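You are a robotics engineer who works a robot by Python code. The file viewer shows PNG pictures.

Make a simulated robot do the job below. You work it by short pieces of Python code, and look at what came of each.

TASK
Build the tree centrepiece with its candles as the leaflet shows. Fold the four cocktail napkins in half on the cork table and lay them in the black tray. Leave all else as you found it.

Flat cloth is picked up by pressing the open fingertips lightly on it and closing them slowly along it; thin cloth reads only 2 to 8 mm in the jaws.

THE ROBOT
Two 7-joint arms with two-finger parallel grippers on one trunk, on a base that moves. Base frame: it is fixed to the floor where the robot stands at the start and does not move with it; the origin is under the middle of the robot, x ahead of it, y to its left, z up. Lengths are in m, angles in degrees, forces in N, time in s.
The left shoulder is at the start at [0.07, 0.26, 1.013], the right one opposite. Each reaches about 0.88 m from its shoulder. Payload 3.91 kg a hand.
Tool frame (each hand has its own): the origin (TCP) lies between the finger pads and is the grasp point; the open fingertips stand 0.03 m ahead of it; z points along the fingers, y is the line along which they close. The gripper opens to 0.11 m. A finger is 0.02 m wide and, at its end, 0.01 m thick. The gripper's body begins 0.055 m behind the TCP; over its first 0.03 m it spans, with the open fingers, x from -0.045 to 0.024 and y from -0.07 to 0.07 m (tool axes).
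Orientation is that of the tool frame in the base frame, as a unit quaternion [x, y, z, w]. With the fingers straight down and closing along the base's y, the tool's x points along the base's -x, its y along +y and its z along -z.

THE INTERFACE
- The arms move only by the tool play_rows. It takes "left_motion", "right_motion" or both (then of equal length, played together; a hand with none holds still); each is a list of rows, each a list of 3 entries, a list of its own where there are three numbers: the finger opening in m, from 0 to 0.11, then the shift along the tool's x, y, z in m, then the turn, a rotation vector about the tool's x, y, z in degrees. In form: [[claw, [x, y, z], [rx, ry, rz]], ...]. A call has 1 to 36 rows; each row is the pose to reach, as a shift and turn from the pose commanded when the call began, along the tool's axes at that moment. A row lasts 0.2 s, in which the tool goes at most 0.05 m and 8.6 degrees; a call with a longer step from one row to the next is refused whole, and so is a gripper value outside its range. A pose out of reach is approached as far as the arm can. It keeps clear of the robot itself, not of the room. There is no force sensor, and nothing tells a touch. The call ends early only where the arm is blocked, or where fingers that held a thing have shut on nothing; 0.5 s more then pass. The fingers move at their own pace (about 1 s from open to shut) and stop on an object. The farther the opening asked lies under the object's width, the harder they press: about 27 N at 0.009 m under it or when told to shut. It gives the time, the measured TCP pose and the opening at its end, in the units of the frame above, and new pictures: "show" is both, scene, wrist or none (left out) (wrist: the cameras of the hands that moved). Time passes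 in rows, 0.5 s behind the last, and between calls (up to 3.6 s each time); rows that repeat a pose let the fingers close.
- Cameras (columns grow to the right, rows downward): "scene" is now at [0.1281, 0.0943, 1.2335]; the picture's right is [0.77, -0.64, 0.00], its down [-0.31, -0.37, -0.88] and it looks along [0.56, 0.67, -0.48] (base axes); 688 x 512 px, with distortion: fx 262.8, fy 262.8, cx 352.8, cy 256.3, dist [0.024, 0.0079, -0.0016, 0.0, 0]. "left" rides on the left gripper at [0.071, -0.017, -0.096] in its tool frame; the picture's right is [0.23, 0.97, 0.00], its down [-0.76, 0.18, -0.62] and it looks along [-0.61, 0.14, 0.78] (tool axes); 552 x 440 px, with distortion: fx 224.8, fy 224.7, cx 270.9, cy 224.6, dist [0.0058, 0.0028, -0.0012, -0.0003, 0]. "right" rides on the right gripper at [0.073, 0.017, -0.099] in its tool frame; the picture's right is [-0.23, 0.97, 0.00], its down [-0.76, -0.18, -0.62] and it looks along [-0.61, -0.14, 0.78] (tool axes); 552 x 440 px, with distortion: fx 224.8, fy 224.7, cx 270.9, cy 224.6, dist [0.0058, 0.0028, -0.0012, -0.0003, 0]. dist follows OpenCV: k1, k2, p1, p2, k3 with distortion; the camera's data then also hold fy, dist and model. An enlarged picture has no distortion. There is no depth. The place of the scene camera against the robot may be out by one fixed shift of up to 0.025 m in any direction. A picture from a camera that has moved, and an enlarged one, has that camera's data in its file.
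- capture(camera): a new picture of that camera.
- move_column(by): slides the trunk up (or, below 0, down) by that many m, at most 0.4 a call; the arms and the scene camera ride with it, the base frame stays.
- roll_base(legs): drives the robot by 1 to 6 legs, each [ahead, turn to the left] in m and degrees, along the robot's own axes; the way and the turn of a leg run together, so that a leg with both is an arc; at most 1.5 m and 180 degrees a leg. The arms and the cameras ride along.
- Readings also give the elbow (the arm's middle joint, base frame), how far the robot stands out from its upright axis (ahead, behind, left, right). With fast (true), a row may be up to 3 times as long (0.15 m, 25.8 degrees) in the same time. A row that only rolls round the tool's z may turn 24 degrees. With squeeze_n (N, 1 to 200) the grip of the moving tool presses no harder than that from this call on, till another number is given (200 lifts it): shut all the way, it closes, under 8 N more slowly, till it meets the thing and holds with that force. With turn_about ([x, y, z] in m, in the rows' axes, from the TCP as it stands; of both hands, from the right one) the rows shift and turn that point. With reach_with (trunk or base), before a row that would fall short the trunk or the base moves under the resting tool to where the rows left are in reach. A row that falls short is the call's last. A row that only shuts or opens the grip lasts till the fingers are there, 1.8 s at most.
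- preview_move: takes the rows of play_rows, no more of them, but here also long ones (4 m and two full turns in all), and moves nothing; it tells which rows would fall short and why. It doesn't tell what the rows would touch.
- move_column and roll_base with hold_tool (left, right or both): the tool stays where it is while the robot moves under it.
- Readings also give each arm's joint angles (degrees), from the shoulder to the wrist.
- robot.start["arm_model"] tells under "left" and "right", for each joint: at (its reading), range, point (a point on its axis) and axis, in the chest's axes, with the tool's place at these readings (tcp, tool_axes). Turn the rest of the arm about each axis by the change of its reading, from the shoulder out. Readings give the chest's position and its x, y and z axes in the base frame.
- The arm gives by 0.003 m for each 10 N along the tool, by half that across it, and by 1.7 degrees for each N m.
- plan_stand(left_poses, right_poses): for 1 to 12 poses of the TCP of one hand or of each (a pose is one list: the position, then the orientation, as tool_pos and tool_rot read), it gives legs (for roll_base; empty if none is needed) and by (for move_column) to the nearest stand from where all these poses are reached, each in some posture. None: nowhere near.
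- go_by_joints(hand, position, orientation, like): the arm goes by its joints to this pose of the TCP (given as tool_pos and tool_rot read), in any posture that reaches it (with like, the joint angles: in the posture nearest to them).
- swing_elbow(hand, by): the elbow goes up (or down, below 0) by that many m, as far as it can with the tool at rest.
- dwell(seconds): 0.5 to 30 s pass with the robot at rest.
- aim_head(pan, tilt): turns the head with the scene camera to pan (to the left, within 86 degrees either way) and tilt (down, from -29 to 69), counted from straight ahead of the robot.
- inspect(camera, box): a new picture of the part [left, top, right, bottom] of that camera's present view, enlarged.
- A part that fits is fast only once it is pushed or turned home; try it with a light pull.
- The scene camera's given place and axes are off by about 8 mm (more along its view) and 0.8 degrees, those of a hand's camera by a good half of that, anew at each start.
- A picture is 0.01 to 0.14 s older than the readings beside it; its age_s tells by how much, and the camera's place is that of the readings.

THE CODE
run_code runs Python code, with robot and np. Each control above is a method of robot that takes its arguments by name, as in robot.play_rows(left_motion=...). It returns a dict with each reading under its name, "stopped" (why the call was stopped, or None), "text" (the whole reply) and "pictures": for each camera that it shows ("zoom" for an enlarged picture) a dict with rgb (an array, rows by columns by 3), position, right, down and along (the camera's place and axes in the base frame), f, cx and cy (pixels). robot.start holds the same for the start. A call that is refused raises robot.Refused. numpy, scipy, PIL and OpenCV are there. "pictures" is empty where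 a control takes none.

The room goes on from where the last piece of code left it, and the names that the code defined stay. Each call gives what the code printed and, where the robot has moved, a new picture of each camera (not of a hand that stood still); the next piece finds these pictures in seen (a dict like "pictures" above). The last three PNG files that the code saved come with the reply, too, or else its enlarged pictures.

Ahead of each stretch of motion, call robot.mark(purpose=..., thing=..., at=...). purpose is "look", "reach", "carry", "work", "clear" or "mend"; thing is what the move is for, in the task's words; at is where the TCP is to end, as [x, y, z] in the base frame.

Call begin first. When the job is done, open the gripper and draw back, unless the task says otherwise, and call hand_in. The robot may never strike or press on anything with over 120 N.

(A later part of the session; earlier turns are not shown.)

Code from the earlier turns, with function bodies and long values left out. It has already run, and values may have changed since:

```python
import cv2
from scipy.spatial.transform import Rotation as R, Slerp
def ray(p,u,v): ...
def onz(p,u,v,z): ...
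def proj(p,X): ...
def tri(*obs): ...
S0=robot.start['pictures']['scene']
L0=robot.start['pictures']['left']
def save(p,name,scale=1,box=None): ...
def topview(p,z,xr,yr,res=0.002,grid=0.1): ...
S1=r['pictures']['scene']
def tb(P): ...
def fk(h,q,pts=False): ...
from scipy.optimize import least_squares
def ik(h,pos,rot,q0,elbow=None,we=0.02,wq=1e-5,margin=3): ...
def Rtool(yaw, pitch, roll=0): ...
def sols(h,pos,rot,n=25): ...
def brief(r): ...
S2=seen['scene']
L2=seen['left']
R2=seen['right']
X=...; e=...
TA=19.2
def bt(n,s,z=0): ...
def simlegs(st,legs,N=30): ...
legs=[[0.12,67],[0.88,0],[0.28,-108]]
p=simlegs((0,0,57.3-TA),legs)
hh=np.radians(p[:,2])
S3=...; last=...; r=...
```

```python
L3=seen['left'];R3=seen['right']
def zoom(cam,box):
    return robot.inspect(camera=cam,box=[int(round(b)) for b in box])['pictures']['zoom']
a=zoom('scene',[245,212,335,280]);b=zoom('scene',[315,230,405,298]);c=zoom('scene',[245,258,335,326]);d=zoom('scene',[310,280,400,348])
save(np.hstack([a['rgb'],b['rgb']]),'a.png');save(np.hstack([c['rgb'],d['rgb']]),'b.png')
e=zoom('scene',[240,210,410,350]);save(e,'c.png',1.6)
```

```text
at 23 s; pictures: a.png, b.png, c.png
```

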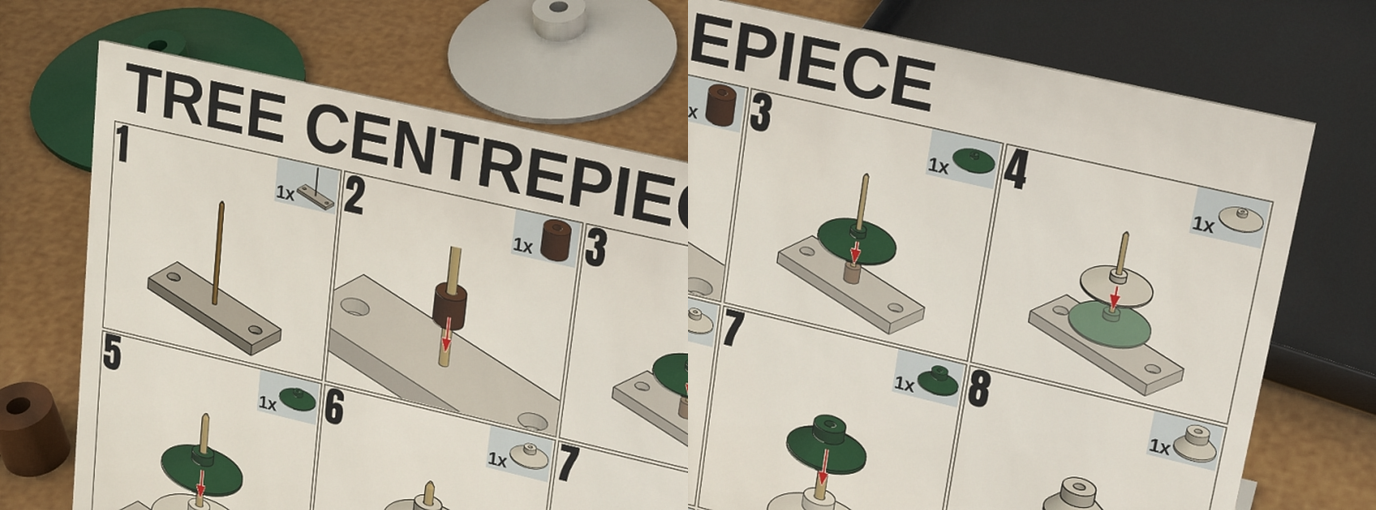

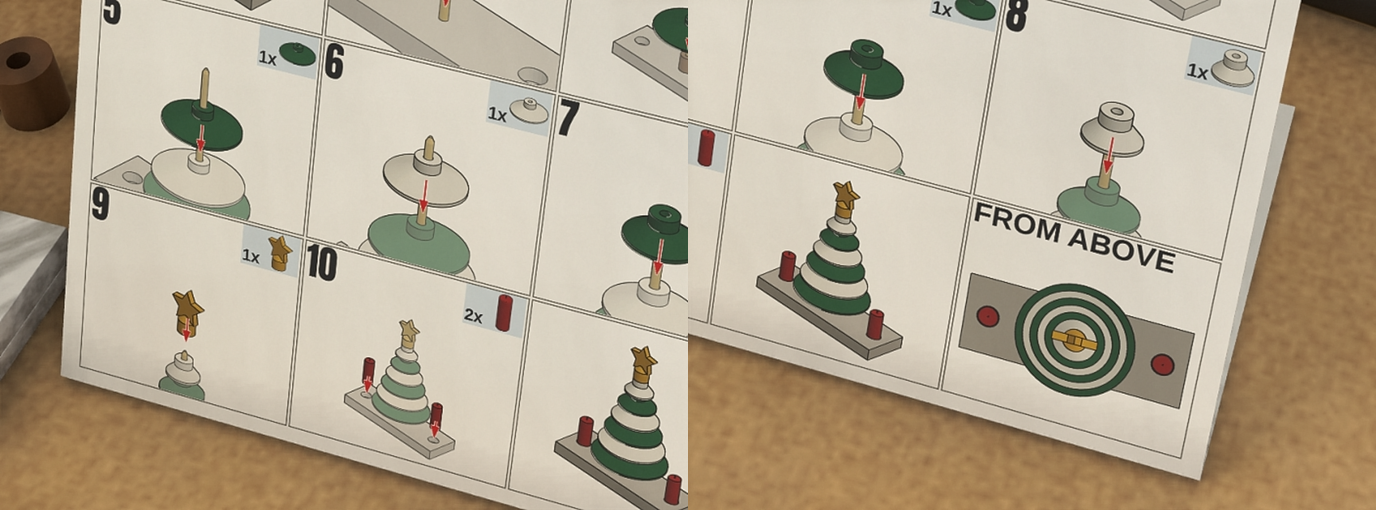

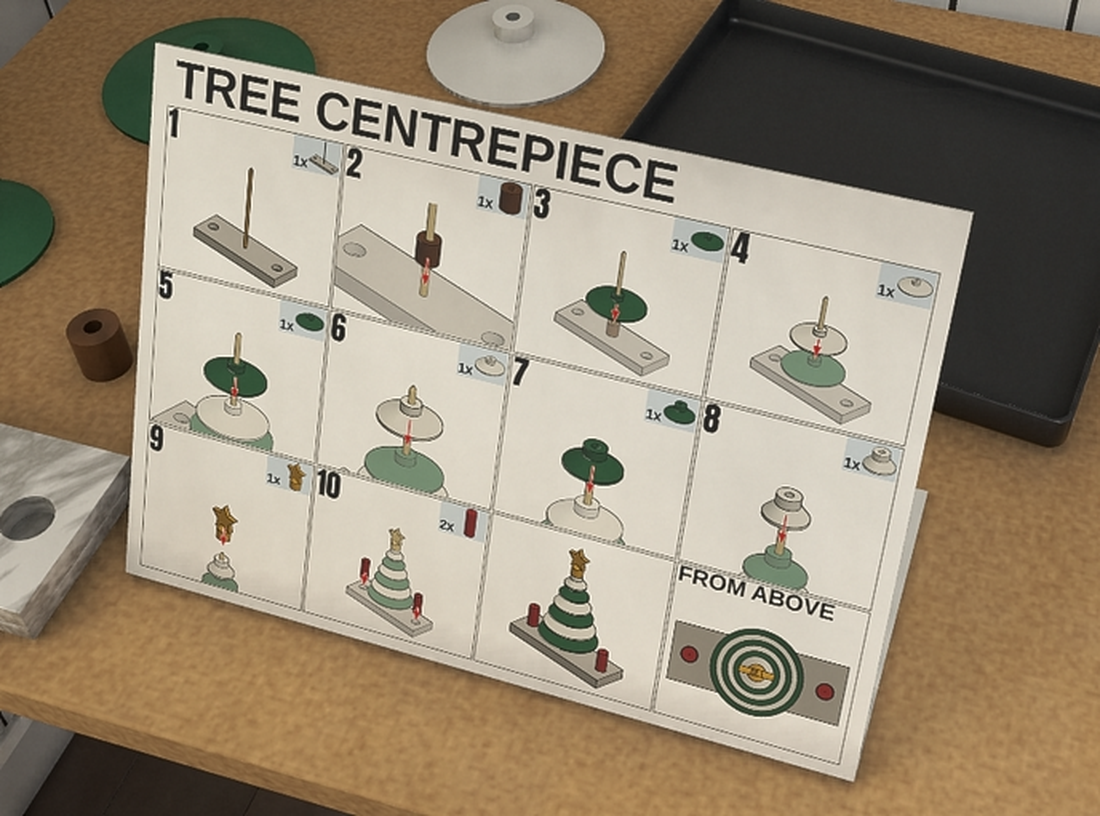

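```python
ZS3a=zoom('scene',[245,175,345,250]);ZS3b=zoom('scene',[140,222,270,330])
ZL3a=zoom('left',[215,170,365,290]);ZL3b=zoom('left',[260,100,410,220])
ZR3a=zoom('right',[432,130,552,245]);ZR3b=zoom('right',[432,0,552,140])
def hs(*ps):
    H=max(p['rgb'].shape[0] for p in ps)
    return np.hstack([np.pad(p['rgb'],((0,H-p['rgb'].shape[0]),(0,0),(0,0))) for p in ps])
for z in (ZS3a,ZS3b,ZL3a,ZL3b,ZR3a,ZR3b):print(z['rgb'].shape,z['f'],z['cx'],z['cy'],z.get('dist'))
save(hs(ZS3a,ZS3b),'a.png');save(hs(ZL3a,ZL3b),'b.png');save(hs(ZR3a,ZR3b),'c.png')
```

```text
(510, 688, 3) 1789.8 735.8 551.6 None
(510, 688, 3) 1243.8 1033.7 161.6 None
(443, 552, 3) 827.8 205.5 201.2 None
(443, 552, 3) 829.1 40.0 458.6 None
(443, 552, 3) 870.0 -528.6 363.4 None
(443, 552, 3) 722.0 -344.8 708.7 None
at 23 s; pictures: a.png, b.png, c.png
```

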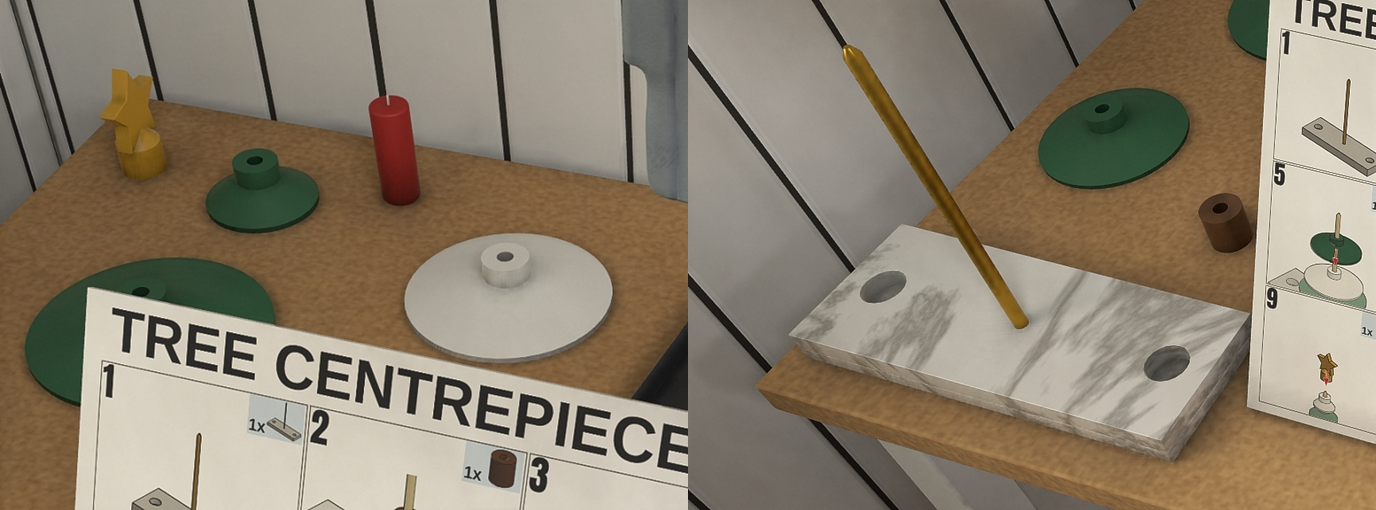

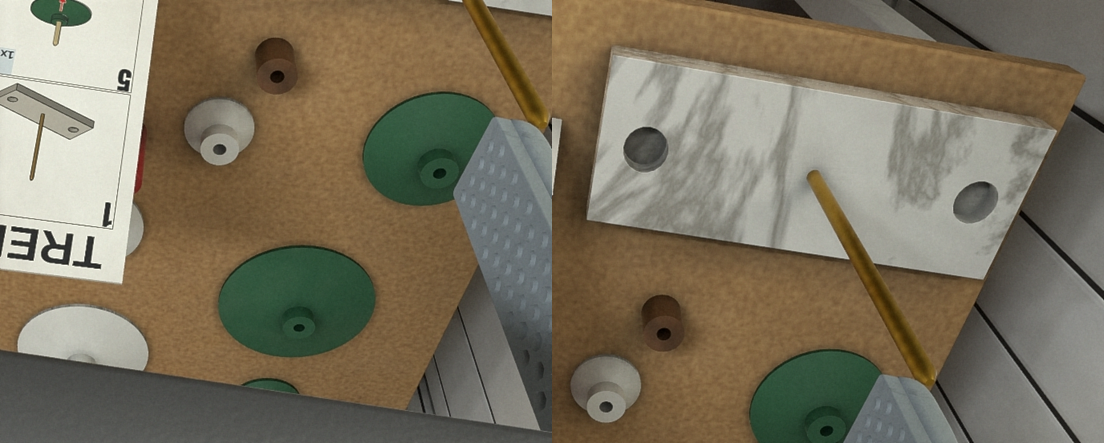

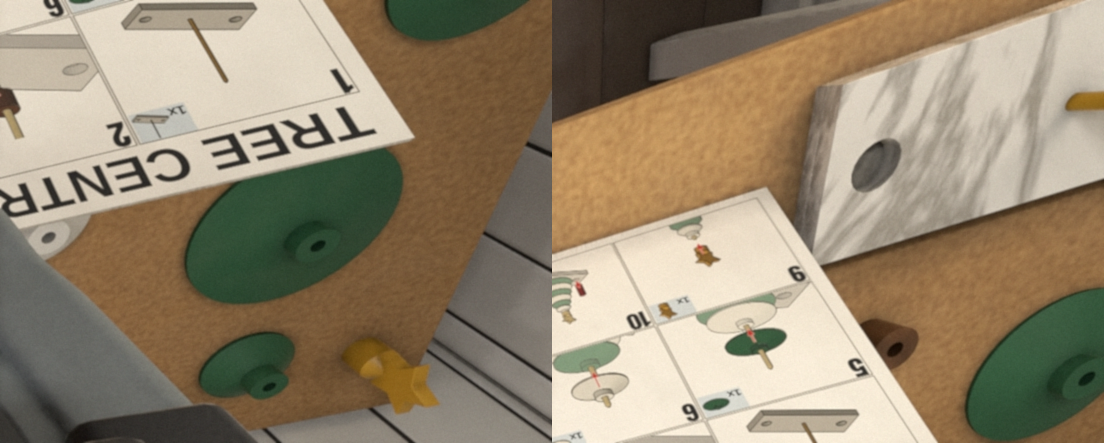

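```python
ZS3c=zoom('scene',[420,260,688,460]);ZR3c=zoom('right',[0,100,260,300]);ZL3c=zoom('left',[0,70,280,260])
save(ZS3c,'a.png',1.5);save(ZR3c,'b.png',2);save(ZL3c,'c.png',2)
```

```text
at 23 s; pictures: a.png, b.png, c.png
```

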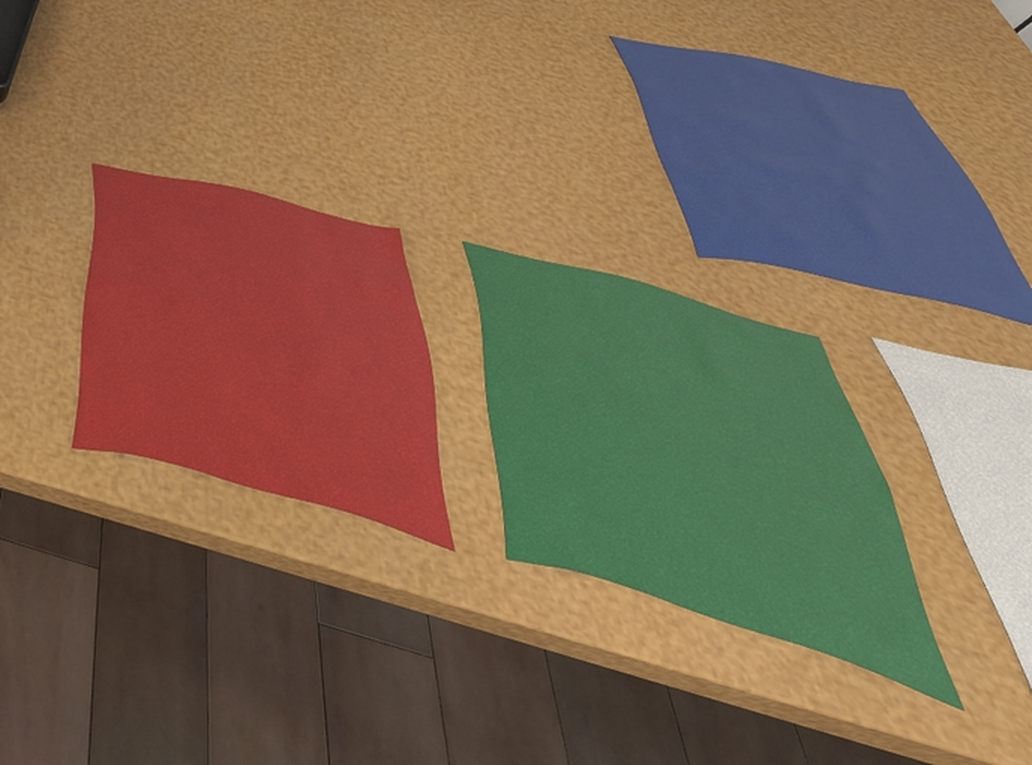

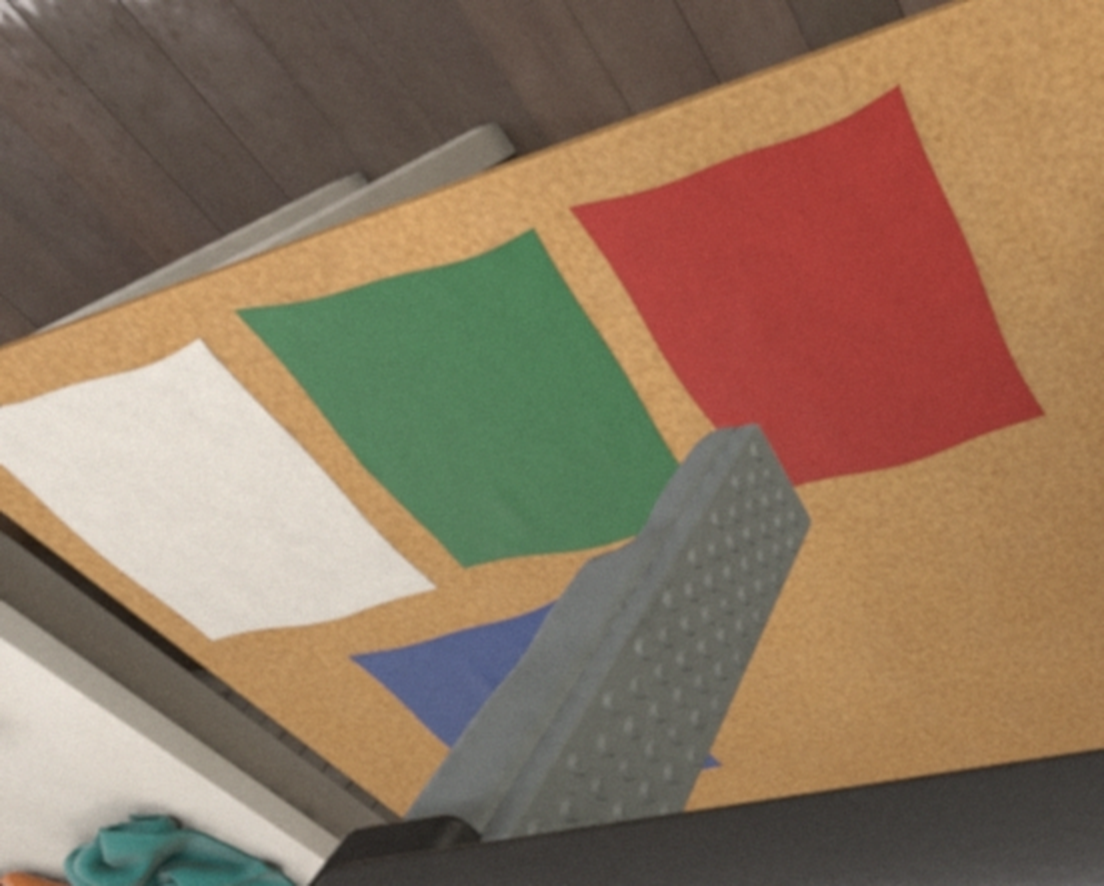

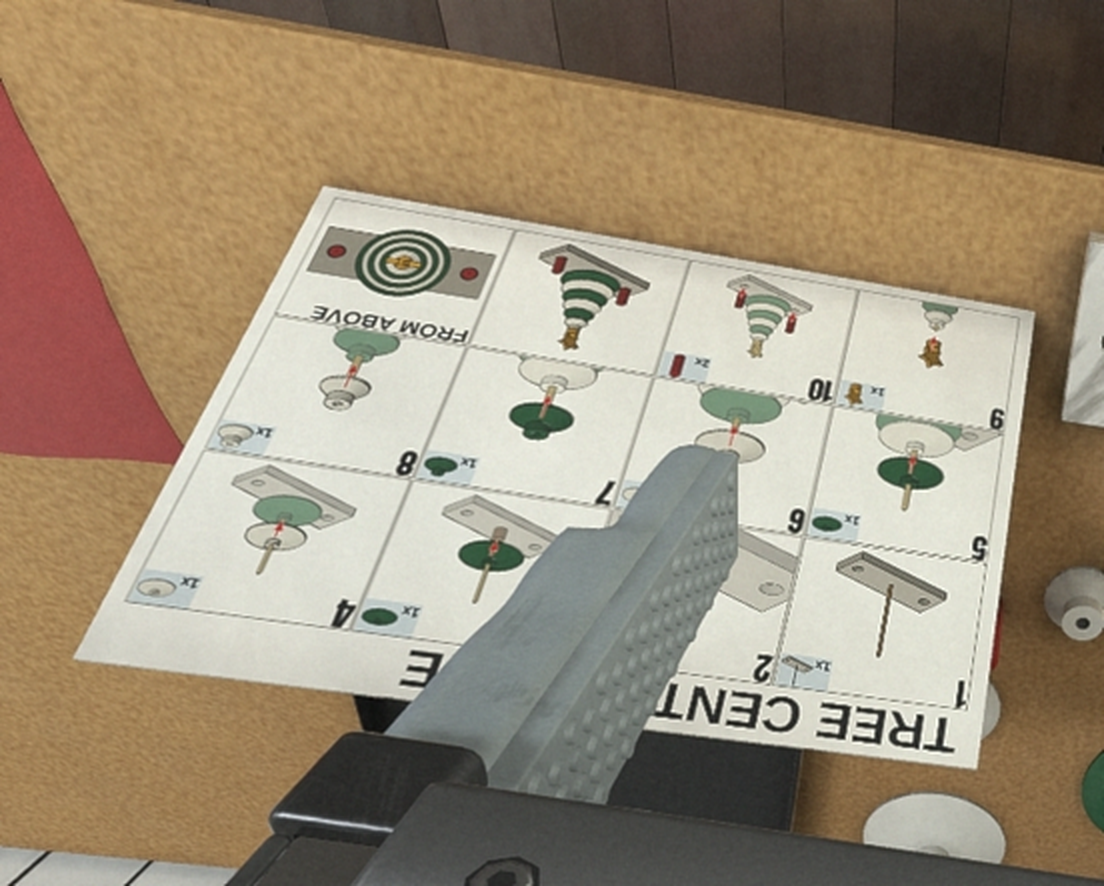

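```python
ZS3e=e
OBS=[]
def ob(cam,p,k,pts,hd=0,sig=1.0):
    for n,(u,v) in pts.items(): OBS.append((cam,p,n,(u+.5)/k-.5,(v+.5)/k-.5,hd,sig))
H3=15.8
ob('scene',ZS3a,1,dict(g3=(255,160),w1=(506,256),g1=(141,292),lTL=(88,287)),H3)
ob('scene',ZS3b,1,dict(tip=(159,47),foot=(333,324),hL=(195,287),hR=(479,363),mBL=(214,224),mFL=(101,335),mFR=(488,446),mBR=(562,314),g2=(414,109),trunk=(532,208),tFL=(69,385),lBL=(560,408)),H3)
ob('scene',ZS3e,1.6,dict(lTL=(156,43),lTR=(973,212),lBL=(126,572),lBR=(853,780),trayFR=(1060,425)),H3)
ob('scene',ZS3c,1.5,dict(rBL=(93,163),rBR=(401,229),rFL=(72,447),rFR=(455,551),gBL=(462,241),gBR=(820,338),gFL=(506,558),gFR=(965,711),bBL=(609,36),bBR=(905,91),bFL=(698,256),wBL=(872,337)),H3)
ob('left',ZL3a,1,dict(trunk=(277,76),w3=(219,149),g2=(440,173),g1=(299,328),lTL=(123,283)))
ob('left',ZL3b,1,dict(mFR=(58,55),mBR=(35,219),mBL=(430,279),mFL=(504,131),hR=(94,149),hL=(424,202),foot=(261,175),tip=(380,384),tFL=(533,75),trunk=(112,334),w3=(54,407),g2=(274,430)))
ob('left',ZL3c,2,dict(lBR=(324,186),lBL=(1035,312),lTR=(73,658),lTL=(976,768)))
ob('right',ZR3a,1,dict(g1=(317,246),g3=(269,386),w1=(48,238),lTL=(415,138)))
ob('right',ZR3b,1,dict(hR=(324,165),mFR=(281,86),mBR=(260,264),trunk=(343,348),g2=(534,379),lBL=(214,187)))
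ob('right',R3,1,dict(lBR=(274,115),lTR=(294,218)))
ob('right',ZR3c,2,dict(rFL=(900,86),rBL=(1046,414),rFR=(570,208),gFL=(534,229),gFR=(235,310),gBR=(466,569),wFL=(200,339),wBL=(436,588),wBR=(212,640),bFR=(349,657),bBL=(722,766)))
ob('left',L0,2,dict(wFL=(821,20),wFR=(211,90),wBR=(387,506),gBR=(772,469),bFL=(844,512),tFR=(53,18)))
ob('scene',S0,2,dict(wFL=(533,627),wFR=(710,722),wBR=(813,588),wBL=(664,535),gFR=(500,620),gFL=(386,554),gBL=(528,491),gBR=(636,533),rBR=(503,485),rBL=(416,458),bBR=(815,484),bFR=(762,547),tFR=(744,773),tBR=(919,470),tip=(40,277)),0)
ob('scene',S1,2,dict(wFL=(861,613),wFR=(1052,806),wBR=(1251,719),wBL=(1018,571),gBL=(877,482),gBR=(986,555),bBR=(1284,577),bFR=(1164,629),tFR=(1086,895),tip=(602,259),lTL=(668,270)),0)
ob('scene',S2,1,dict(tip=(667,231),tFL=(600,265)),57.3)
ob('right',R2,1,dict(wFL=(280,157),wFR=(199,118),wBR=(178,189),wBL=(247,217),gFR=(296,161),gBR=(260,216),bFR=(206,213),bFL=(268,234),tFR=(184,98)),sig=1.5)
ob('left',L2,1,dict(wFL=(96,149),wBL=(57,199),gFR=(113,159),gBR=(70,201),rFR=(193,222),rFL=(246,261)),sig=1.5)
CAL={'scene':np.zeros(9),'left':np.zeros(6),'right':np.zeros(6)}
def cor(cam,p,hd=0,c=None):
    c=CAL[cam] if c is None else c
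    M=np.array([p['right'],p['down'],p['along']]).T
    U,_,Vt=np.linalg.svd(M);M=U@Vt
    pos=np.array(p['position'])+M@c[:3]
    if cam=='scene': pos=pos+R.from_euler('z',hd,degrees=True).apply(c[6:9])
    M2=M@R.from_rotvec(c[3:6]).as_matrix()
    q=dict(p);q['position']=pos;q['right']=M2[:,0];q['down']=M2[:,1];q['along']=M2[:,2];return q
def nray(p,u,v):
    q=dict(p);q['right']=np.array([1.,0,0]);q['down']=np.array([0,1.,0]);q['along']=np.array([0,0,1.]);d=ray(q,u,v)[1];return d
FLAT=set('rBL rBR rFL rFR gBL gBR gFL gFR bBL bBR bFL bFR wBL wBR wFL wFR tFL tFR tBR lBL lBR'.split())
def BA(verbose=True):
    global PTS,ZT
    cnt={}
    for o in OBS:cnt.setdefault(o[2],[]).append(o)
    names=[n for n in cnt if len({tuple(np.round(o[1]['position'],3)) for o in cnt[n]})>1]
    X0=np.array([tri(*[(cor(o[0],o[1],o[5]),o[3],o[4]) for o in cnt[n]])[0] for n in names])
    O=[o for o in OBS if o[2] in names];idx=np.array([names.index(o[2]) for o in O])
    D=np.array([nray(o[1],o[3],o[4]) for o in O])
    M=np.array([np.array([o[1]['right'],o[1]['down'],o[1]['along']]).T for o in O]);P=np.array([o[1]['position'] for o in O])
    ci=np.array([['scene','left','right'].index(o[0]) for o in O]);RH=R.from_euler('z',np.array([[o[5]] for o in O]),degrees=True).as_matrix()
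    sg=np.array([o[6]*np.hypot(0.6/o[1]['f'],0.0007) for o in O])
    fl=np.array([n in FLAT for n in names])
    def f(x):
        C=x[:18].reshape(3,6);sh=x[18:21];zt=x[21];X=x[22:].reshape(-1,3)
        pos=P+np.einsum('nij,nj->ni',M,C[ci,:3])+(ci==0)[:,None]*(RH@sh)
        d=np.einsum('nij,nj->ni',M,R.from_rotvec(C[ci,3:]).apply(D))
        v=X[idx]-pos;v/=np.linalg.norm(v,axis=1)[:,None]
        res=(v-d)/sg[:,None]
        pri=np.concatenate([C[0,:3]/0.006,C[0,3:]/0.009,(C[1:,:3]/0.003).ravel(),(C[1:,3:]/0.006).ravel(),sh/0.012,(X[fl,2]-zt)/0.001])
        return np.concatenate([res.ravel(),pri])
    x0=np.concatenate([CAL['scene'][:6],CAL['left'],CAL['right'],CAL['scene'][6:],[0.775],X0.ravel()])
    s=least_squares(f,x0,loss='soft_l1',f_scale=2.0,x_scale=0.01)
    x=s.x;CAL['scene']=np.concatenate([x[:6],x[18:21]]);CAL['left']=x[6:12];CAL['right']=x[12:18];ZT=x[21]
    PTS={n:x[22+3*i:25+3*i] for i,n in enumerate(names)}
    cov=np.linalg.inv(s.jac.T@s.jac);sd=np.sqrt(np.diag(cov))
    res=np.linalg.norm(f(x)[:3*len(O)].reshape(-1,3),axis=1)
    if verbose:
        print(CAL,'ZT',ZT,sd[21]);print('sd',sd[:21]);print('rms',np.sqrt((res**2).mean()))
        for o,r_ in zip(O,res):
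            if r_>2.5:print('out',o[0],o[2],round(o[3]),round(o[4]),round(r_,1))
    return sd
sd=BA()
for n,X in PTS.items():print(n,X,tb(X))
```

```text
{'scene': array([-0.0004, -0.0025,  0.0018, -0.0034,  0.004 , -0.0106,  0.0039, -0.0066, -0.0131]), 'left': array([ 0.0015, -0.0015, -0.0098, -0.0044, -0.0057, -0.0009]), 'right': array([-0.0007,  0.0008,  0.0045, -0.0043,  0.0062, -0.0014])} ZT 0.800164535672709 0.003042803918267422
sd [0.0016 0.0035 0.0026 0.0018 0.0012 0.0006 0.0015 0.0019 0.0027 0.0023 0.0022 0.0014 0.0015 0.0021 0.0027 0.0023 0.0013 0.0011 0.0015 0.0017 0.0049]
rms 1.1513437217021638
out scene w1 506 256 4.1
out scene mFR 488 446 3.3
out right mFR 281 86 3.2
out right lTR 294 218 2.6
out scene tFR 543 447 2.5
out left wBL 57 199 2.8
g3 [0.4195 2.0638 0.8203] [1.0748 1.811  0.8203]
w1 [0.0586 1.4674 1.2044] [0.538  1.3665 1.2044]
g1 [0.261  1.9975 0.8282] [0.9034 1.8006 0.8282]
lTL [0.0737 1.7358 1.0611] [0.6405 1.615  1.0611]
tip [-0.1246  1.8567  1.0768] [0.4929 1.7944 1.0768]
foot [-0.1273  1.8503  0.8266] [0.4883 1.7892 0.8266]
hL [-0.167   1.9638  0.8237] [0.4881 1.9095 0.8237]
hR [-0.0858  1.7415  0.8231] [0.4917 1.6729 0.8231]
mBL [-0.126   2.0103  0.8252] [0.5421 1.94   0.8252]
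mFL [-0.2287  1.975   0.8233] [0.4335 1.9403 0.8233]
mFR [-0.123   1.6922  0.8114] [0.4403 1.6386 0.8114]
mBR [-0.0243  1.7296  0.8246] [0.5458 1.6414 0.8246]
g2 [0.0401 1.9962 0.8291] [0.6943 1.872  0.8291]
trunk [0.0267 1.8255 0.8297] [0.6256 1.7152 0.8297]
tFL [-0.263   1.9774  0.7997] [0.4019 1.9539 0.7997]
lBL [-0.0694  1.6851  0.8002] [0.4886 1.6142 0.8002]
lTR [0.2108 1.3375 1.0641] [0.6389 1.1938 1.0641]
lBR [0.069  1.2877 0.8012] [0.4887 1.1934 0.8012]
rBL [0.3154 1.2084 0.8001] [0.6952 1.0375 0.8001]
rBR [0.4048 0.9762 0.8009] [0.7033 0.7887 0.8009]
rFL [0.081  1.1212 0.8003] [0.4453 1.0322 0.8003]
rFR [0.1699 0.8889 0.8   ] [0.4528 0.7836 0.8   ]
gBL [0.4261 0.9317 0.7997] [0.7088 0.7398 0.7997]
gBR [0.4973 0.6938 0.8   ] [0.6978 0.4916 0.8   ]
gFL [0.1858 0.8604 0.8   ] [0.4584 0.7514 0.8   ]
gFR [0.258  0.6227 0.8001] [0.4484 0.5032 0.8001]
bBL [0.7616 0.8608 0.8002] [1.0023 0.5624 0.8002]
bBR [0.8471 0.6293 0.8007] [1.007  0.3157 0.8007]
bFL [0.526  0.7728 0.7998] [0.7509 0.5569 0.7998]
wBL [0.5235 0.6601 0.8   ] [0.7115 0.4512 0.8   ]
wFL [0.2834 0.5864 0.8002] [0.4605 0.4605 0.8002]
wBR [0.5991 0.4247 0.8004] [0.7054 0.2041 0.8004]
bFR [0.6177 0.5415 0.8002] [0.7615 0.3082 0.8002]
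wFR [0.36   0.3499 0.801 ] [0.4551 0.2121 0.801 ]
tFR [0.3503 0.293  0.798 ] [0.4272 0.1615 0.798 ]
at 23 s; pictures: none, as the robot has not moved
```

```python
OBS=[(o[0],o[1],'w2',*o[3:]) if (o[0]=='right' and o[2]=='w1') else o for o in OBS]
OBS=[o for o in OBS if not(o[0]=='right' and o[2]=='mFR')]
def toolRT(r,h): return np.array(r[h+'_tool_pos']),R.from_quat(r[h+'_tool_rot']).as_matrix()
outs=[]
for h,boxes in (('left',([145,150,225,214],[315,185,395,249])),('right',([135,180,215,244],[325,140,405,204]))):
    p,Rm=toolRT(last,h);row=[]
    for b_ in boxes:
        z=zoom(h,b_);im=z['rgb'].copy()
        for sy in (-1,1):
            for sx in (-1,1):
                X=p+Rm@np.array([0.01*sx,0.055*sy,0.03])
                for pp,col in ((z,(255,0,0)),(cor(h,z),(0,0,255))):
                    u,v=proj(pp,X)[0];cv2.drawMarker(im,(int(round(u)),int(round(v))),col,cv2.MARKER_CROSS,12,1)
        row.append(im)
    outs.append(np.hstack(row))
save(np.vstack(outs),'a.png')
```

```text
at 23 s; pictures: a.png
```

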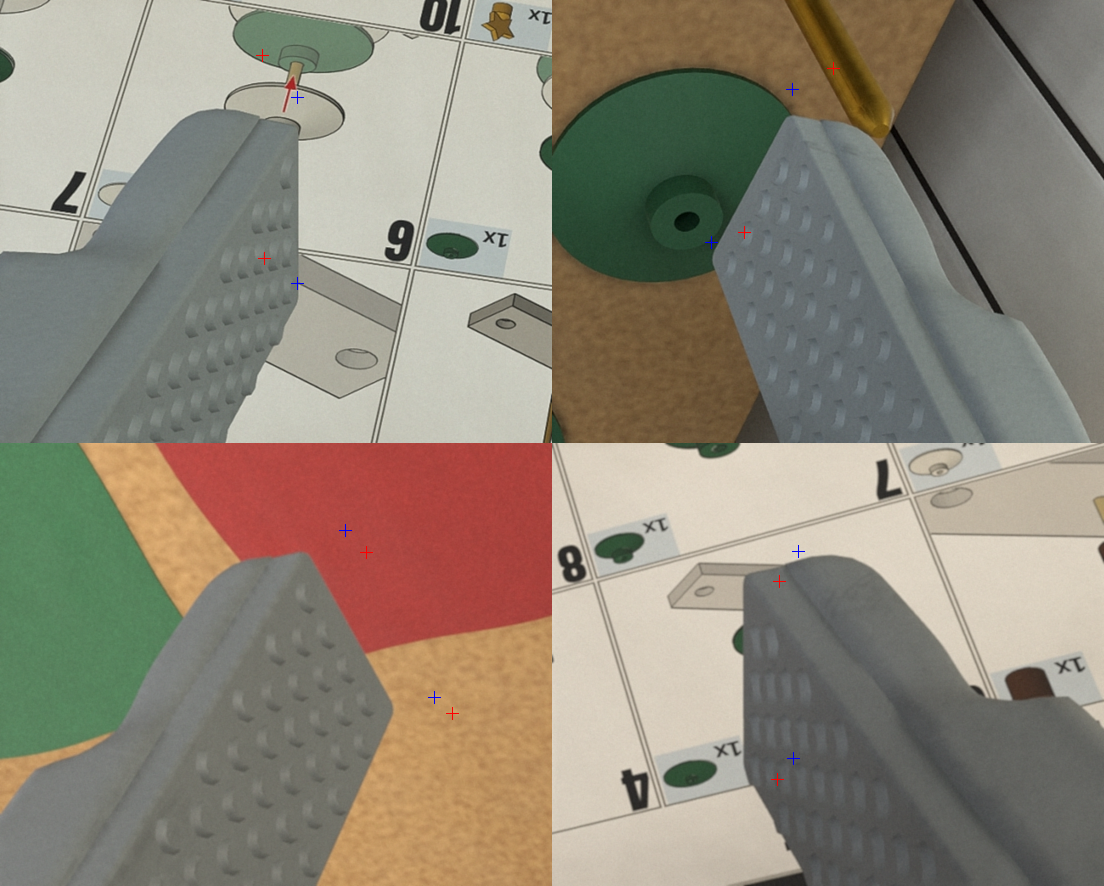

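```python
FING=[]
for h,boxes,pts in (('left',([145,150,225,214],[315,185,395,249]),([(299,124),(298,297)],[(238,117),(160,260)])),('right',([135,180,215,244],[325,140,405,204]),([(307,109),(394,268)],[(192,132),(191,319)]))):
    p,Rm=toolRT(last,h)
    for b_,pp,sy in zip(boxes,pts,(-1,1)):
        z=zoom(h,b_)
        for (u,v),sx in zip(pp,(1,-1)):FING.append((h,z,u,v,p,Rm,sx,sy))
def BA(verbose=True):
    global PTS,ZT,TIP
    cnt={}
    for o in OBS:cnt.setdefault(o[2],[]).append(o)
    names=[n for n in cnt if len({tuple(np.round(o[1]['position'],3)) for o in cnt[n]})>1]
    X0=np.array([tri(*[(cor(o[0],o[1],o[5]),o[3],o[4]) for o in cnt[n]])[0] for n in names])
    O=[o for o in OBS if o[2] in names];idx=np.array([names.index(o[2]) for o in O])
    A=O+[(o[0],o[1],'f',o[2],o[3],0,3) for o in FING]
    D=np.array([nray(o[1],o[3],o[4]) for o in A])
    M=np.array([np.array([o[1]['right'],o[1]['down'],o[1]['along']]).T for o in A]);P=np.array([o[1]['position'] for o in A])
    ci=np.array([['scene','left','right'].index(o[0]) for o in A]);RH=R.from_euler('z',np.array([[o[5]] for o in A]),degrees=True).as_matrix()
    sg=np.array([o[6]*np.hypot(0.6/o[1]['f'],0.0007) for o in A])
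    fl=np.array([n in FLAT for n in names])
    def f(x):
        C=x[:18].reshape(3,6);sh=x[18:21];zt=x[21];w,zz,yy=x[22:25];X=x[25:].reshape(-1,3)
        XF=np.array([o[4]+o[5]@np.array([w*o[6],yy*o[7],zz]) for o in FING])
        pos=P+np.einsum('nij,nj->ni',M,C[ci,:3])+(ci==0)[:,None]*(RH@sh)
        d=np.einsum('nij,nj->ni',M,R.from_rotvec(C[ci,3:]).apply(D))
        v=np.vstack([X[idx],XF])-pos;v/=np.linalg.norm(v,axis=1)[:,None]
        res=(v-d)/sg[:,None]
        pri=np.concatenate([C[0,:3]/0.006,C[0,3:]/0.009,(C[1:,:3]/[0.003,0.003,0.006]).ravel(),(C[1:,3:]/0.006).ravel(),sh/0.012,(X[fl,2]-zt)/0.001,[(w-0.01)/0.001,(zz-0.03)/0.001,(yy-0.055)/0.0005]])
        return np.concatenate([res.ravel(),pri])
    x0=np.concatenate([CAL['scene'][:6],CAL['left'],CAL['right'],CAL['scene'][6:],[0.8,0.01,0.03,0.055],X0.ravel()])
    s=least_squares(f,x0,loss='soft_l1',f_scale=2.0,x_scale=0.01)
    x=s.x;CAL['scene']=np.concatenate([x[:6],x[18:21]]);CAL['left']=x[6:12];CAL['right']=x[12:18];ZT=x[21];TIP=x[22:25]
    PTS={n:x[25+3*i:28+3*i] for i,n in enumerate(names)}
    cov=np.linalg.inv(s.jac.T@s.jac);sd=np.sqrt(np.diag(cov))
    res=np.linalg.norm(f(x)[:3*len(A)].reshape(-1,3),axis=1)
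    if verbose:
        print(CAL,'ZT',ZT,sd[21],'tip',TIP);print('sd',sd[:21]);print('rms',np.sqrt((res**2).mean()))
        for o,r_ in zip(A,res):
            if r_>2.5:print('out',o[0],o[2],round(o[3]),round(o[4]),round(r_,1))
    return sd
sd=BA()
for n,X in PTS.items():print(n,X,tb(X))
```

```text
{'scene': array([ 0.0008, -0.0016,  0.0015, -0.0022,  0.0025, -0.0103,  0.0024, -0.0064, -0.014 ]), 'left': array([ 0.001 , -0.0037, -0.0103, -0.0057, -0.0033, -0.0013]), 'right': array([ 0.0041, -0.0002,  0.0034, -0.0029,  0.0026, -0.0028])} ZT 0.799397194040575 0.0015845192182415357 tip [0.0094 0.0298 0.0551]
sd [0.0016 0.0034 0.0026 0.0017 0.0012 0.0006 0.0004 0.0007 0.0015 0.002  0.0018 0.0012 0.0003 0.0007 0.0014 0.0014 0.001  0.0009 0.0013 0.0014 0.0042]
rms 0.9259446031438469
out scene tFL 600 265 2.5
out right gBR 260 216 2.5
out left wBL 57 199 2.8
g3 [0.4082 2.0508 0.8299] [1.0599 1.8025 0.8299]
g1 [0.2593 1.9983 0.8274] [0.902  1.8019 0.8274]
lTL [0.0715 1.7354 1.0613] [0.6383 1.6154 1.0613]
tip [-0.1266  1.8557  1.0769] [0.4907 1.7941 1.0769]
foot [-0.129   1.8503  0.8262] [0.4867 1.7898 0.8262]
hL [-0.1689  1.9636  0.8237] [0.4862 1.91   0.8237]
hR [-0.0877  1.7414  0.8236] [0.4899 1.6734 0.8236]
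mBL [-0.128   2.0102  0.8252] [0.5402 1.9405 0.8252]
mFL [-0.2307  1.9746  0.8234] [0.4315 1.9406 0.8234]
mFR [-0.1232  1.6929  0.808 ] [0.4404 1.6393 0.808 ]
mBR [-0.0262  1.7296  0.825 ] [0.5441 1.642  0.825 ]
g2 [0.0384 1.9969 0.8283] [0.693  1.8732 0.8283]
trunk [0.0248 1.8256 0.8299] [0.6238 1.7159 0.8299]
tFL [-0.265   1.9776  0.799 ] [0.4001 1.9547 0.799 ]
lBL [-0.0711  1.6856  0.7997] [0.4872 1.6152 0.7997]
lTR [0.21   1.3378 1.0626] [0.6383 1.1943 1.0626]
lBR [0.0677 1.2882 0.8003] [0.4876 1.1942 0.8003]
rBL [0.3136 1.2093 0.7993] [0.6938 1.0389 0.7993]
rBR [0.403  0.9765 0.8002] [0.7017 0.7897 0.8002]
rFL [0.0792 1.1219 0.7994] [0.4438 1.0334 0.7994]
rFR [0.1681 0.8893 0.7992] [0.4512 0.7845 0.7992]
gBL [0.4243 0.9321 0.7989] [0.7073 0.7407 0.7989]
gBR [0.4957 0.6941 0.7992] [0.6964 0.4924 0.7992]
gFL [0.184  0.8608 0.7992] [0.4568 0.7524 0.7992]
gFR [0.2562 0.6228 0.7994] [0.4468 0.5039 0.7994]
bBL [0.76   0.8614 0.7995] [1.001  0.5636 0.7995]
bBR [0.8454 0.6301 0.7998] [1.0056 0.317  0.7998]
bFL [0.5242 0.7734 0.7989] [0.7494 0.558  0.7989]
wBL [0.5219 0.6604 0.7991] [0.7101 0.452  0.7991]
wFL [0.2817 0.5857 0.7997] [0.4586 0.4605 0.7997]
wBR [0.5973 0.4246 0.7999] [0.7037 0.2045 0.7999]
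bFR [0.616  0.5411 0.7996] [0.7597 0.3084 0.7996]
wFR [0.3586 0.3497 0.8001] [0.4536 0.2123 0.8001]
tFR [0.349  0.2929 0.797 ] [0.4259 0.1618 0.797 ]
at 23 s; pictures: 035_zoom.png, 036_zoom.png, 037_zoom.png
```

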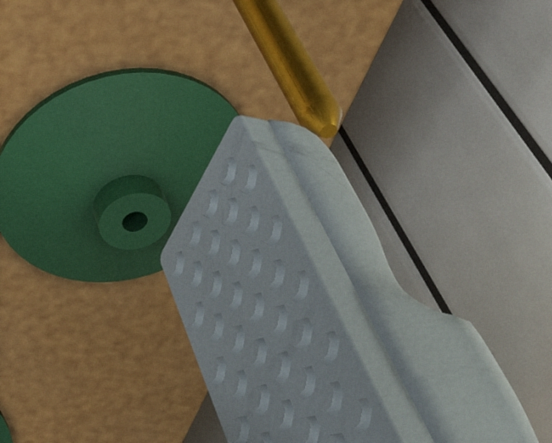

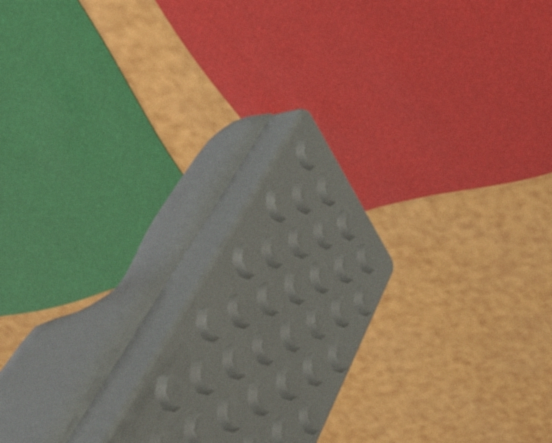

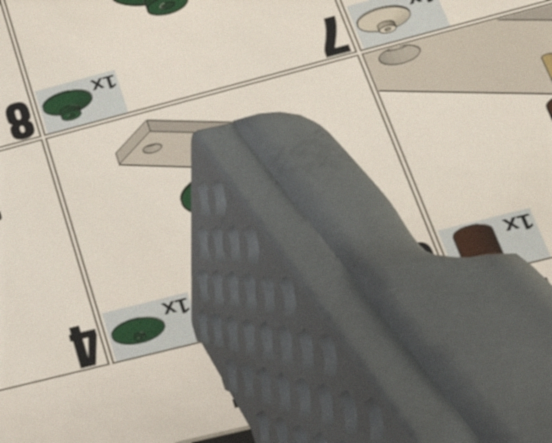

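```python
def zat(cam,X,half,p=None,hd=None):
    hd=H3 if hd is None else hd
    p=cor(cam,p or {'scene':S3,'left':L3,'right':R3}[cam],hd);u,v=proj(p,X)[0]
    W,H=p['rgb'].shape[1],p['rgb'].shape[0]
    return zoom(cam,[max(0,u-half),max(0,v-half*0.75),min(W,u+half),min(H,v+half*0.75)])
cS=lambda p:cor('scene',p,H3);cL=lambda p:cor('left',p);cR=lambda p:cor('right',p)
w1=onz(cS(ZS3a),506,256,0.829);w3=onz(cL(ZL3a),219,149,0.829);w2=onz(cR(ZR3a),48,238,0.829)
star=onz(cS(ZS3a),142,168,0.8);c1=onz(cS(ZS3a),401,194,0.8)
print('w1',tb(w1),'w2',tb(w2),'w3',tb(w3),'star',tb(star),'c1',tb(c1))
A1=zat('scene',star+[0,0,0.03],16);A2=zat('scene',c1+[0,0,0.03],16);A3=zat('scene',w1-[0,0,0.015],20);A4=zat('scene',PTS['trunk']-[0,0,0.015],14)
save(np.vstack([hs(A1,A2),hs(A3,A4)]),'a.png')
B1=zat('left',w3,25);B2=zat('left',PTS['g1']-[0,0,0.015],28);B3=zat('right',star+[0,0,0.03],22);B4=zat('right',w2,22)
save(np.vstack([hs(B1,B2),hs(B3,B4)]),'b.png')
for z in (A1,A2,A3,A4,B1,B2,B3,B4):print(z['f'])
```

```text
w1 [1.0091 1.5908 0.829 ] w2 [0.8294 1.5836 0.829 ] w3 [0.7001 1.6838 0.829 ] star [1.0655 1.9039 0.8   ] c1 [1.0929 1.7092 0.8   ]
4281.9
4281.9
4281.9
4281.9
2477.9
2215.7
2912.1
2841.8
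at 23 s; pictures: a.png, b.png
```

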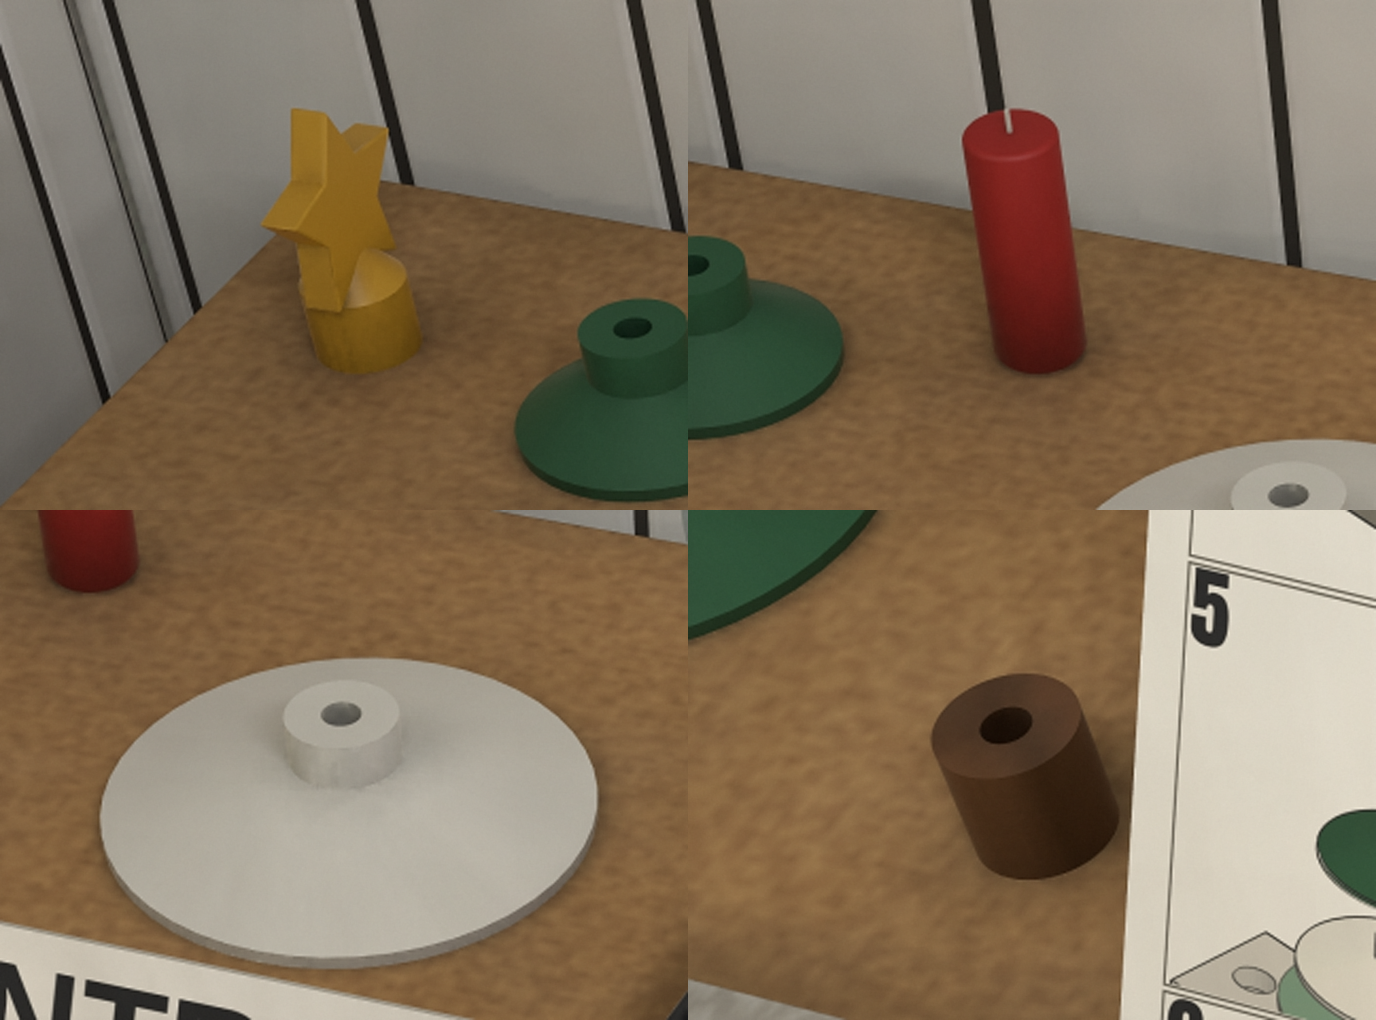

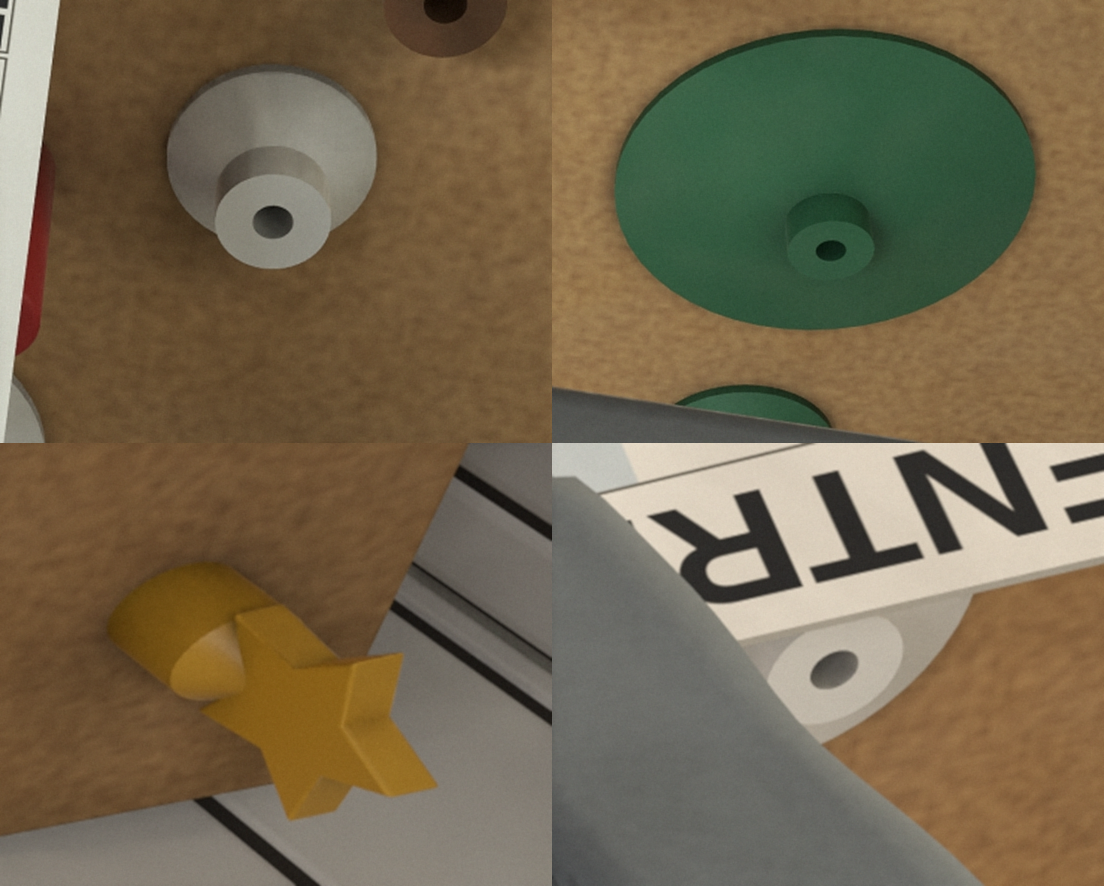

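```python
def circfit(p,pts,z):
    X=np.array([onz(p,u,v,z) for u,v in pts])[:,:2]
    A=np.c_[2*X,np.ones(len(X))];s=np.linalg.lstsq(A,(X**2).sum(1),rcond=None)[0]
    r=np.sqrt(s[2]+s[0]**2+s[1]**2);return np.array([s[0],s[1],z]),r,np.abs(np.linalg.norm(X-s[:2],axis=1)-r).max()
def zon(p,u,v,xy):
    o,d=ray(p,u,v);t=(np.array(xy[:2])-o[:2])@d[:2]/(d[:2]@d[:2]);X=o+t*d;return X[2],np.linalg.norm(X[:2]-xy[:2])
T=0.7994
c,r_,e_=circfit(cS(A3),[(101,815-510),(598,795-510),(360,658-510),(338,957-510),(200,685-510),(520,905-510),(160,905-510)],T+0.003);print('w1',tb(c),r_,e_,zon(cS(A3),341,713-510,c));W1=c
zt_=zon(cS(A3),341,713-510,c)[0]
print('hub',circfit(cS(A3),[(284,718-510),(400,711-510),(343,681-510),(342,748-510)],zt_),'hole',circfit(cS(A3),[(321,714-510),(361,713-510),(341,702-510),(341,726-510)],zt_))
o,d=ray(cS(A3),345,786-510);dirn=d[:2]/np.linalg.norm(d[:2]);print('hub bottom',zon(cS(A3),345,786-510,c[:2]-dirn*0.016))
c,r_,e_=circfit(cL(B2),[(615-552,187),(1036-552,172),(835-552,36),(810-552,330),(690-552,72),(980-552,270),(670-552,283)],T+0.003);print('g1',tb(c),r_,e_,zon(cL(B2),831-552,250,c))
c,r_,e_=circfit(cL(B1),[(167,158),(377,157),(272,70),(195,222),(350,220)],T+0.003);print('w3',tb(c),r_,e_,zon(cL(B1),273,222,c))
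print('hub',circfit(cL(B1),[(215,221),(331,221),(273,174),(273,269)],0.831),circfit(cL(B1),[(252,222),(293,222),(273,205),(273,239)],0.831))
c,r_,e_=circfit(cS(A4),[(1030-688,879-510),(1118-688,822-510),(980-688,858-510),(1085-688,863-510)],T);print('trunk',tb(c),r_,e_,zon(cS(A4),1006-688,725-510,c))
print(circfit(cS(A4),[(932-688,741-510),(1081-688,706-510),(1025-688,674-510),(990-688,778-510)],0.831))
c,r_,e_=circfit(cS(A2),[(994-688,350),(1085-688,345),(1038-688,373),(1008-688,366),(1072-688,364)],T);print('candle',tb(c),r_,e_,zon(cS(A2),1010-688,133,c),zon(cS(A2),1007-688,109,c))
print(circfit(cS(A2),[(963-688,139),(1058-688,130),(1015-688,110),(1008-688,160)],0.88))
c,r_,e_=circfit(cS(A1),[(315,348),(420,334),(360,371),(330,364),(400,362)],T);print('star',tb(c),r_,e_)
for n,a_,b_ in [('top1',(292,108),(437,785-443)),('top2',(325,112),(388,796-443)),('nearpt1',(263,226),(403,653-443)),('nearpt2',(294,228),(352,662-443)),('farpt2',(388,127),(290,819-443)),('lowpt',(344,310),(236,616-443)),('lowfar',(395,246),(203,711-443))]:
    X,e_=tri((cS(A1),*a_),(cR(B3),*b_));print(n,tb(X),e_)
for n,pts in dict(g2=[(351,148),(501,122),(445,88),(400,186),(370,112),(480,158)]).items():print(n,circfit(cS(ZS3b),pts,T+0.003))
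print('g3',circfit(cS(ZS3a),[(206,200),(319,196),(258,229),(222,220),(300,219)],T+0.003))
print('hole',circfit(cL(ZL3b),[(72,149),(116,149),(94,127),(94,171)],0.824),circfit(cS(ZS3b),[(456,368),(502,357),(484,345),(474,381)],0.824))
```

```text
w1 [1.0055 1.5899 0.8024] 0.06987798686647444 0.0024382460214761315 (np.float64(0.8316387403075433), np.float64(4.136811939525615e-05))
hub (array([0.4264, 1.8316, 0.8316]), np.float64(0.01587777904663905), np.float64(0.00014729034607427124)) hole (array([0.4263, 1.8319, 0.8316]), np.float64(0.0055863716476476115), np.float64(5.55885866789993e-05))
hub bottom (np.float64(0.8185416025719732), np.float64(0.0009591042538692302))
g1 [0.8956 1.7998 0.8024] 0.07931555034377447 0.0014536721517369455 (np.float64(0.8332187672682216), np.float64(1.687678004322146e-05))
w3 [0.6983 1.684  0.8024] 0.030341170760779298 0.00035613017765808927 (np.float64(0.8320831481889913), np.float64(1.8436734202239554e-05))
hub (array([0.1063, 1.8204, 0.831 ]), np.float64(0.016060120956144324), np.float64(5.188889784318862e-06)) (array([0.1064, 1.8203, 0.831 ]), np.float64(0.005713465329710835), np.float64(3.9740217436772494e-05))
trunk [0.6214 1.7133 0.7994] 0.01576627071870648 5.4519123476471504e-05 (np.float64(0.8335238696953732), np.float64(6.071336373688745e-06))
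(array([0.0245, 1.8246, 0.831 ]), np.float64(0.015906933721097003), np.float64(0.00011450087248088964))
candle [1.0931 1.7092 0.7994] 0.013587418433856645 0.00045296897075854103 (np.float64(0.8727578686624619), np.float64(0.0002283602283344096)) (np.float64(0.8806018279679699), np.float64(0.0003662459592863951))
(array([0.4616, 1.9635, 0.88  ]), np.float64(0.013494361806333096), np.float64(1.9926853959646024e-05))
star [1.0686 1.9038 0.7994] 0.01564906041694539 0.0006200362214254448
top1 [1.0773 1.9159 0.8725] [0.00034480460558407446, 0.0003448046055838068]
top2 [1.0803 1.9068 0.871 ] [0.000530253274334762, 0.0005302532743346817]
nearpt1 [1.048  1.9143 0.8504] [0.00011583989869093059, 0.00011583989869076814]
nearpt2 [1.048  1.9031 0.851 ] [0.0007952057136898797, 0.0007952057136899497]
farpt2 [1.1067 1.9059 0.8517] [0.0003830792397459953, 0.0003830792397462772]
lowpt [1.0559 1.8998 0.8195] [2.7569163774553957e-05, 2.7569163774234883e-05]
lowfar [1.0977 1.9075 0.8153] [0.00020953875444844057, 0.00020953875444853977]
g2 (array([0.0368, 1.9939, 0.8024]), np.float64(0.060652123235862), np.float64(0.002655115134382255))
g3 (array([0.4062, 2.0469, 0.8024]), np.float64(0.0399699133254951), np.float64(0.0016956196189515174))
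hole (array([-0.0877,  1.7414,  0.824 ]), np.float64(0.014793528286040492), np.float64(9.106734910246418e-05)) (array([-0.0876,  1.7413,  0.824 ]), np.float64(0.015192739813616664), np.float64(1.7511991868645813e-05))
at 23 s; pictures: none, as the robot has not moved
```

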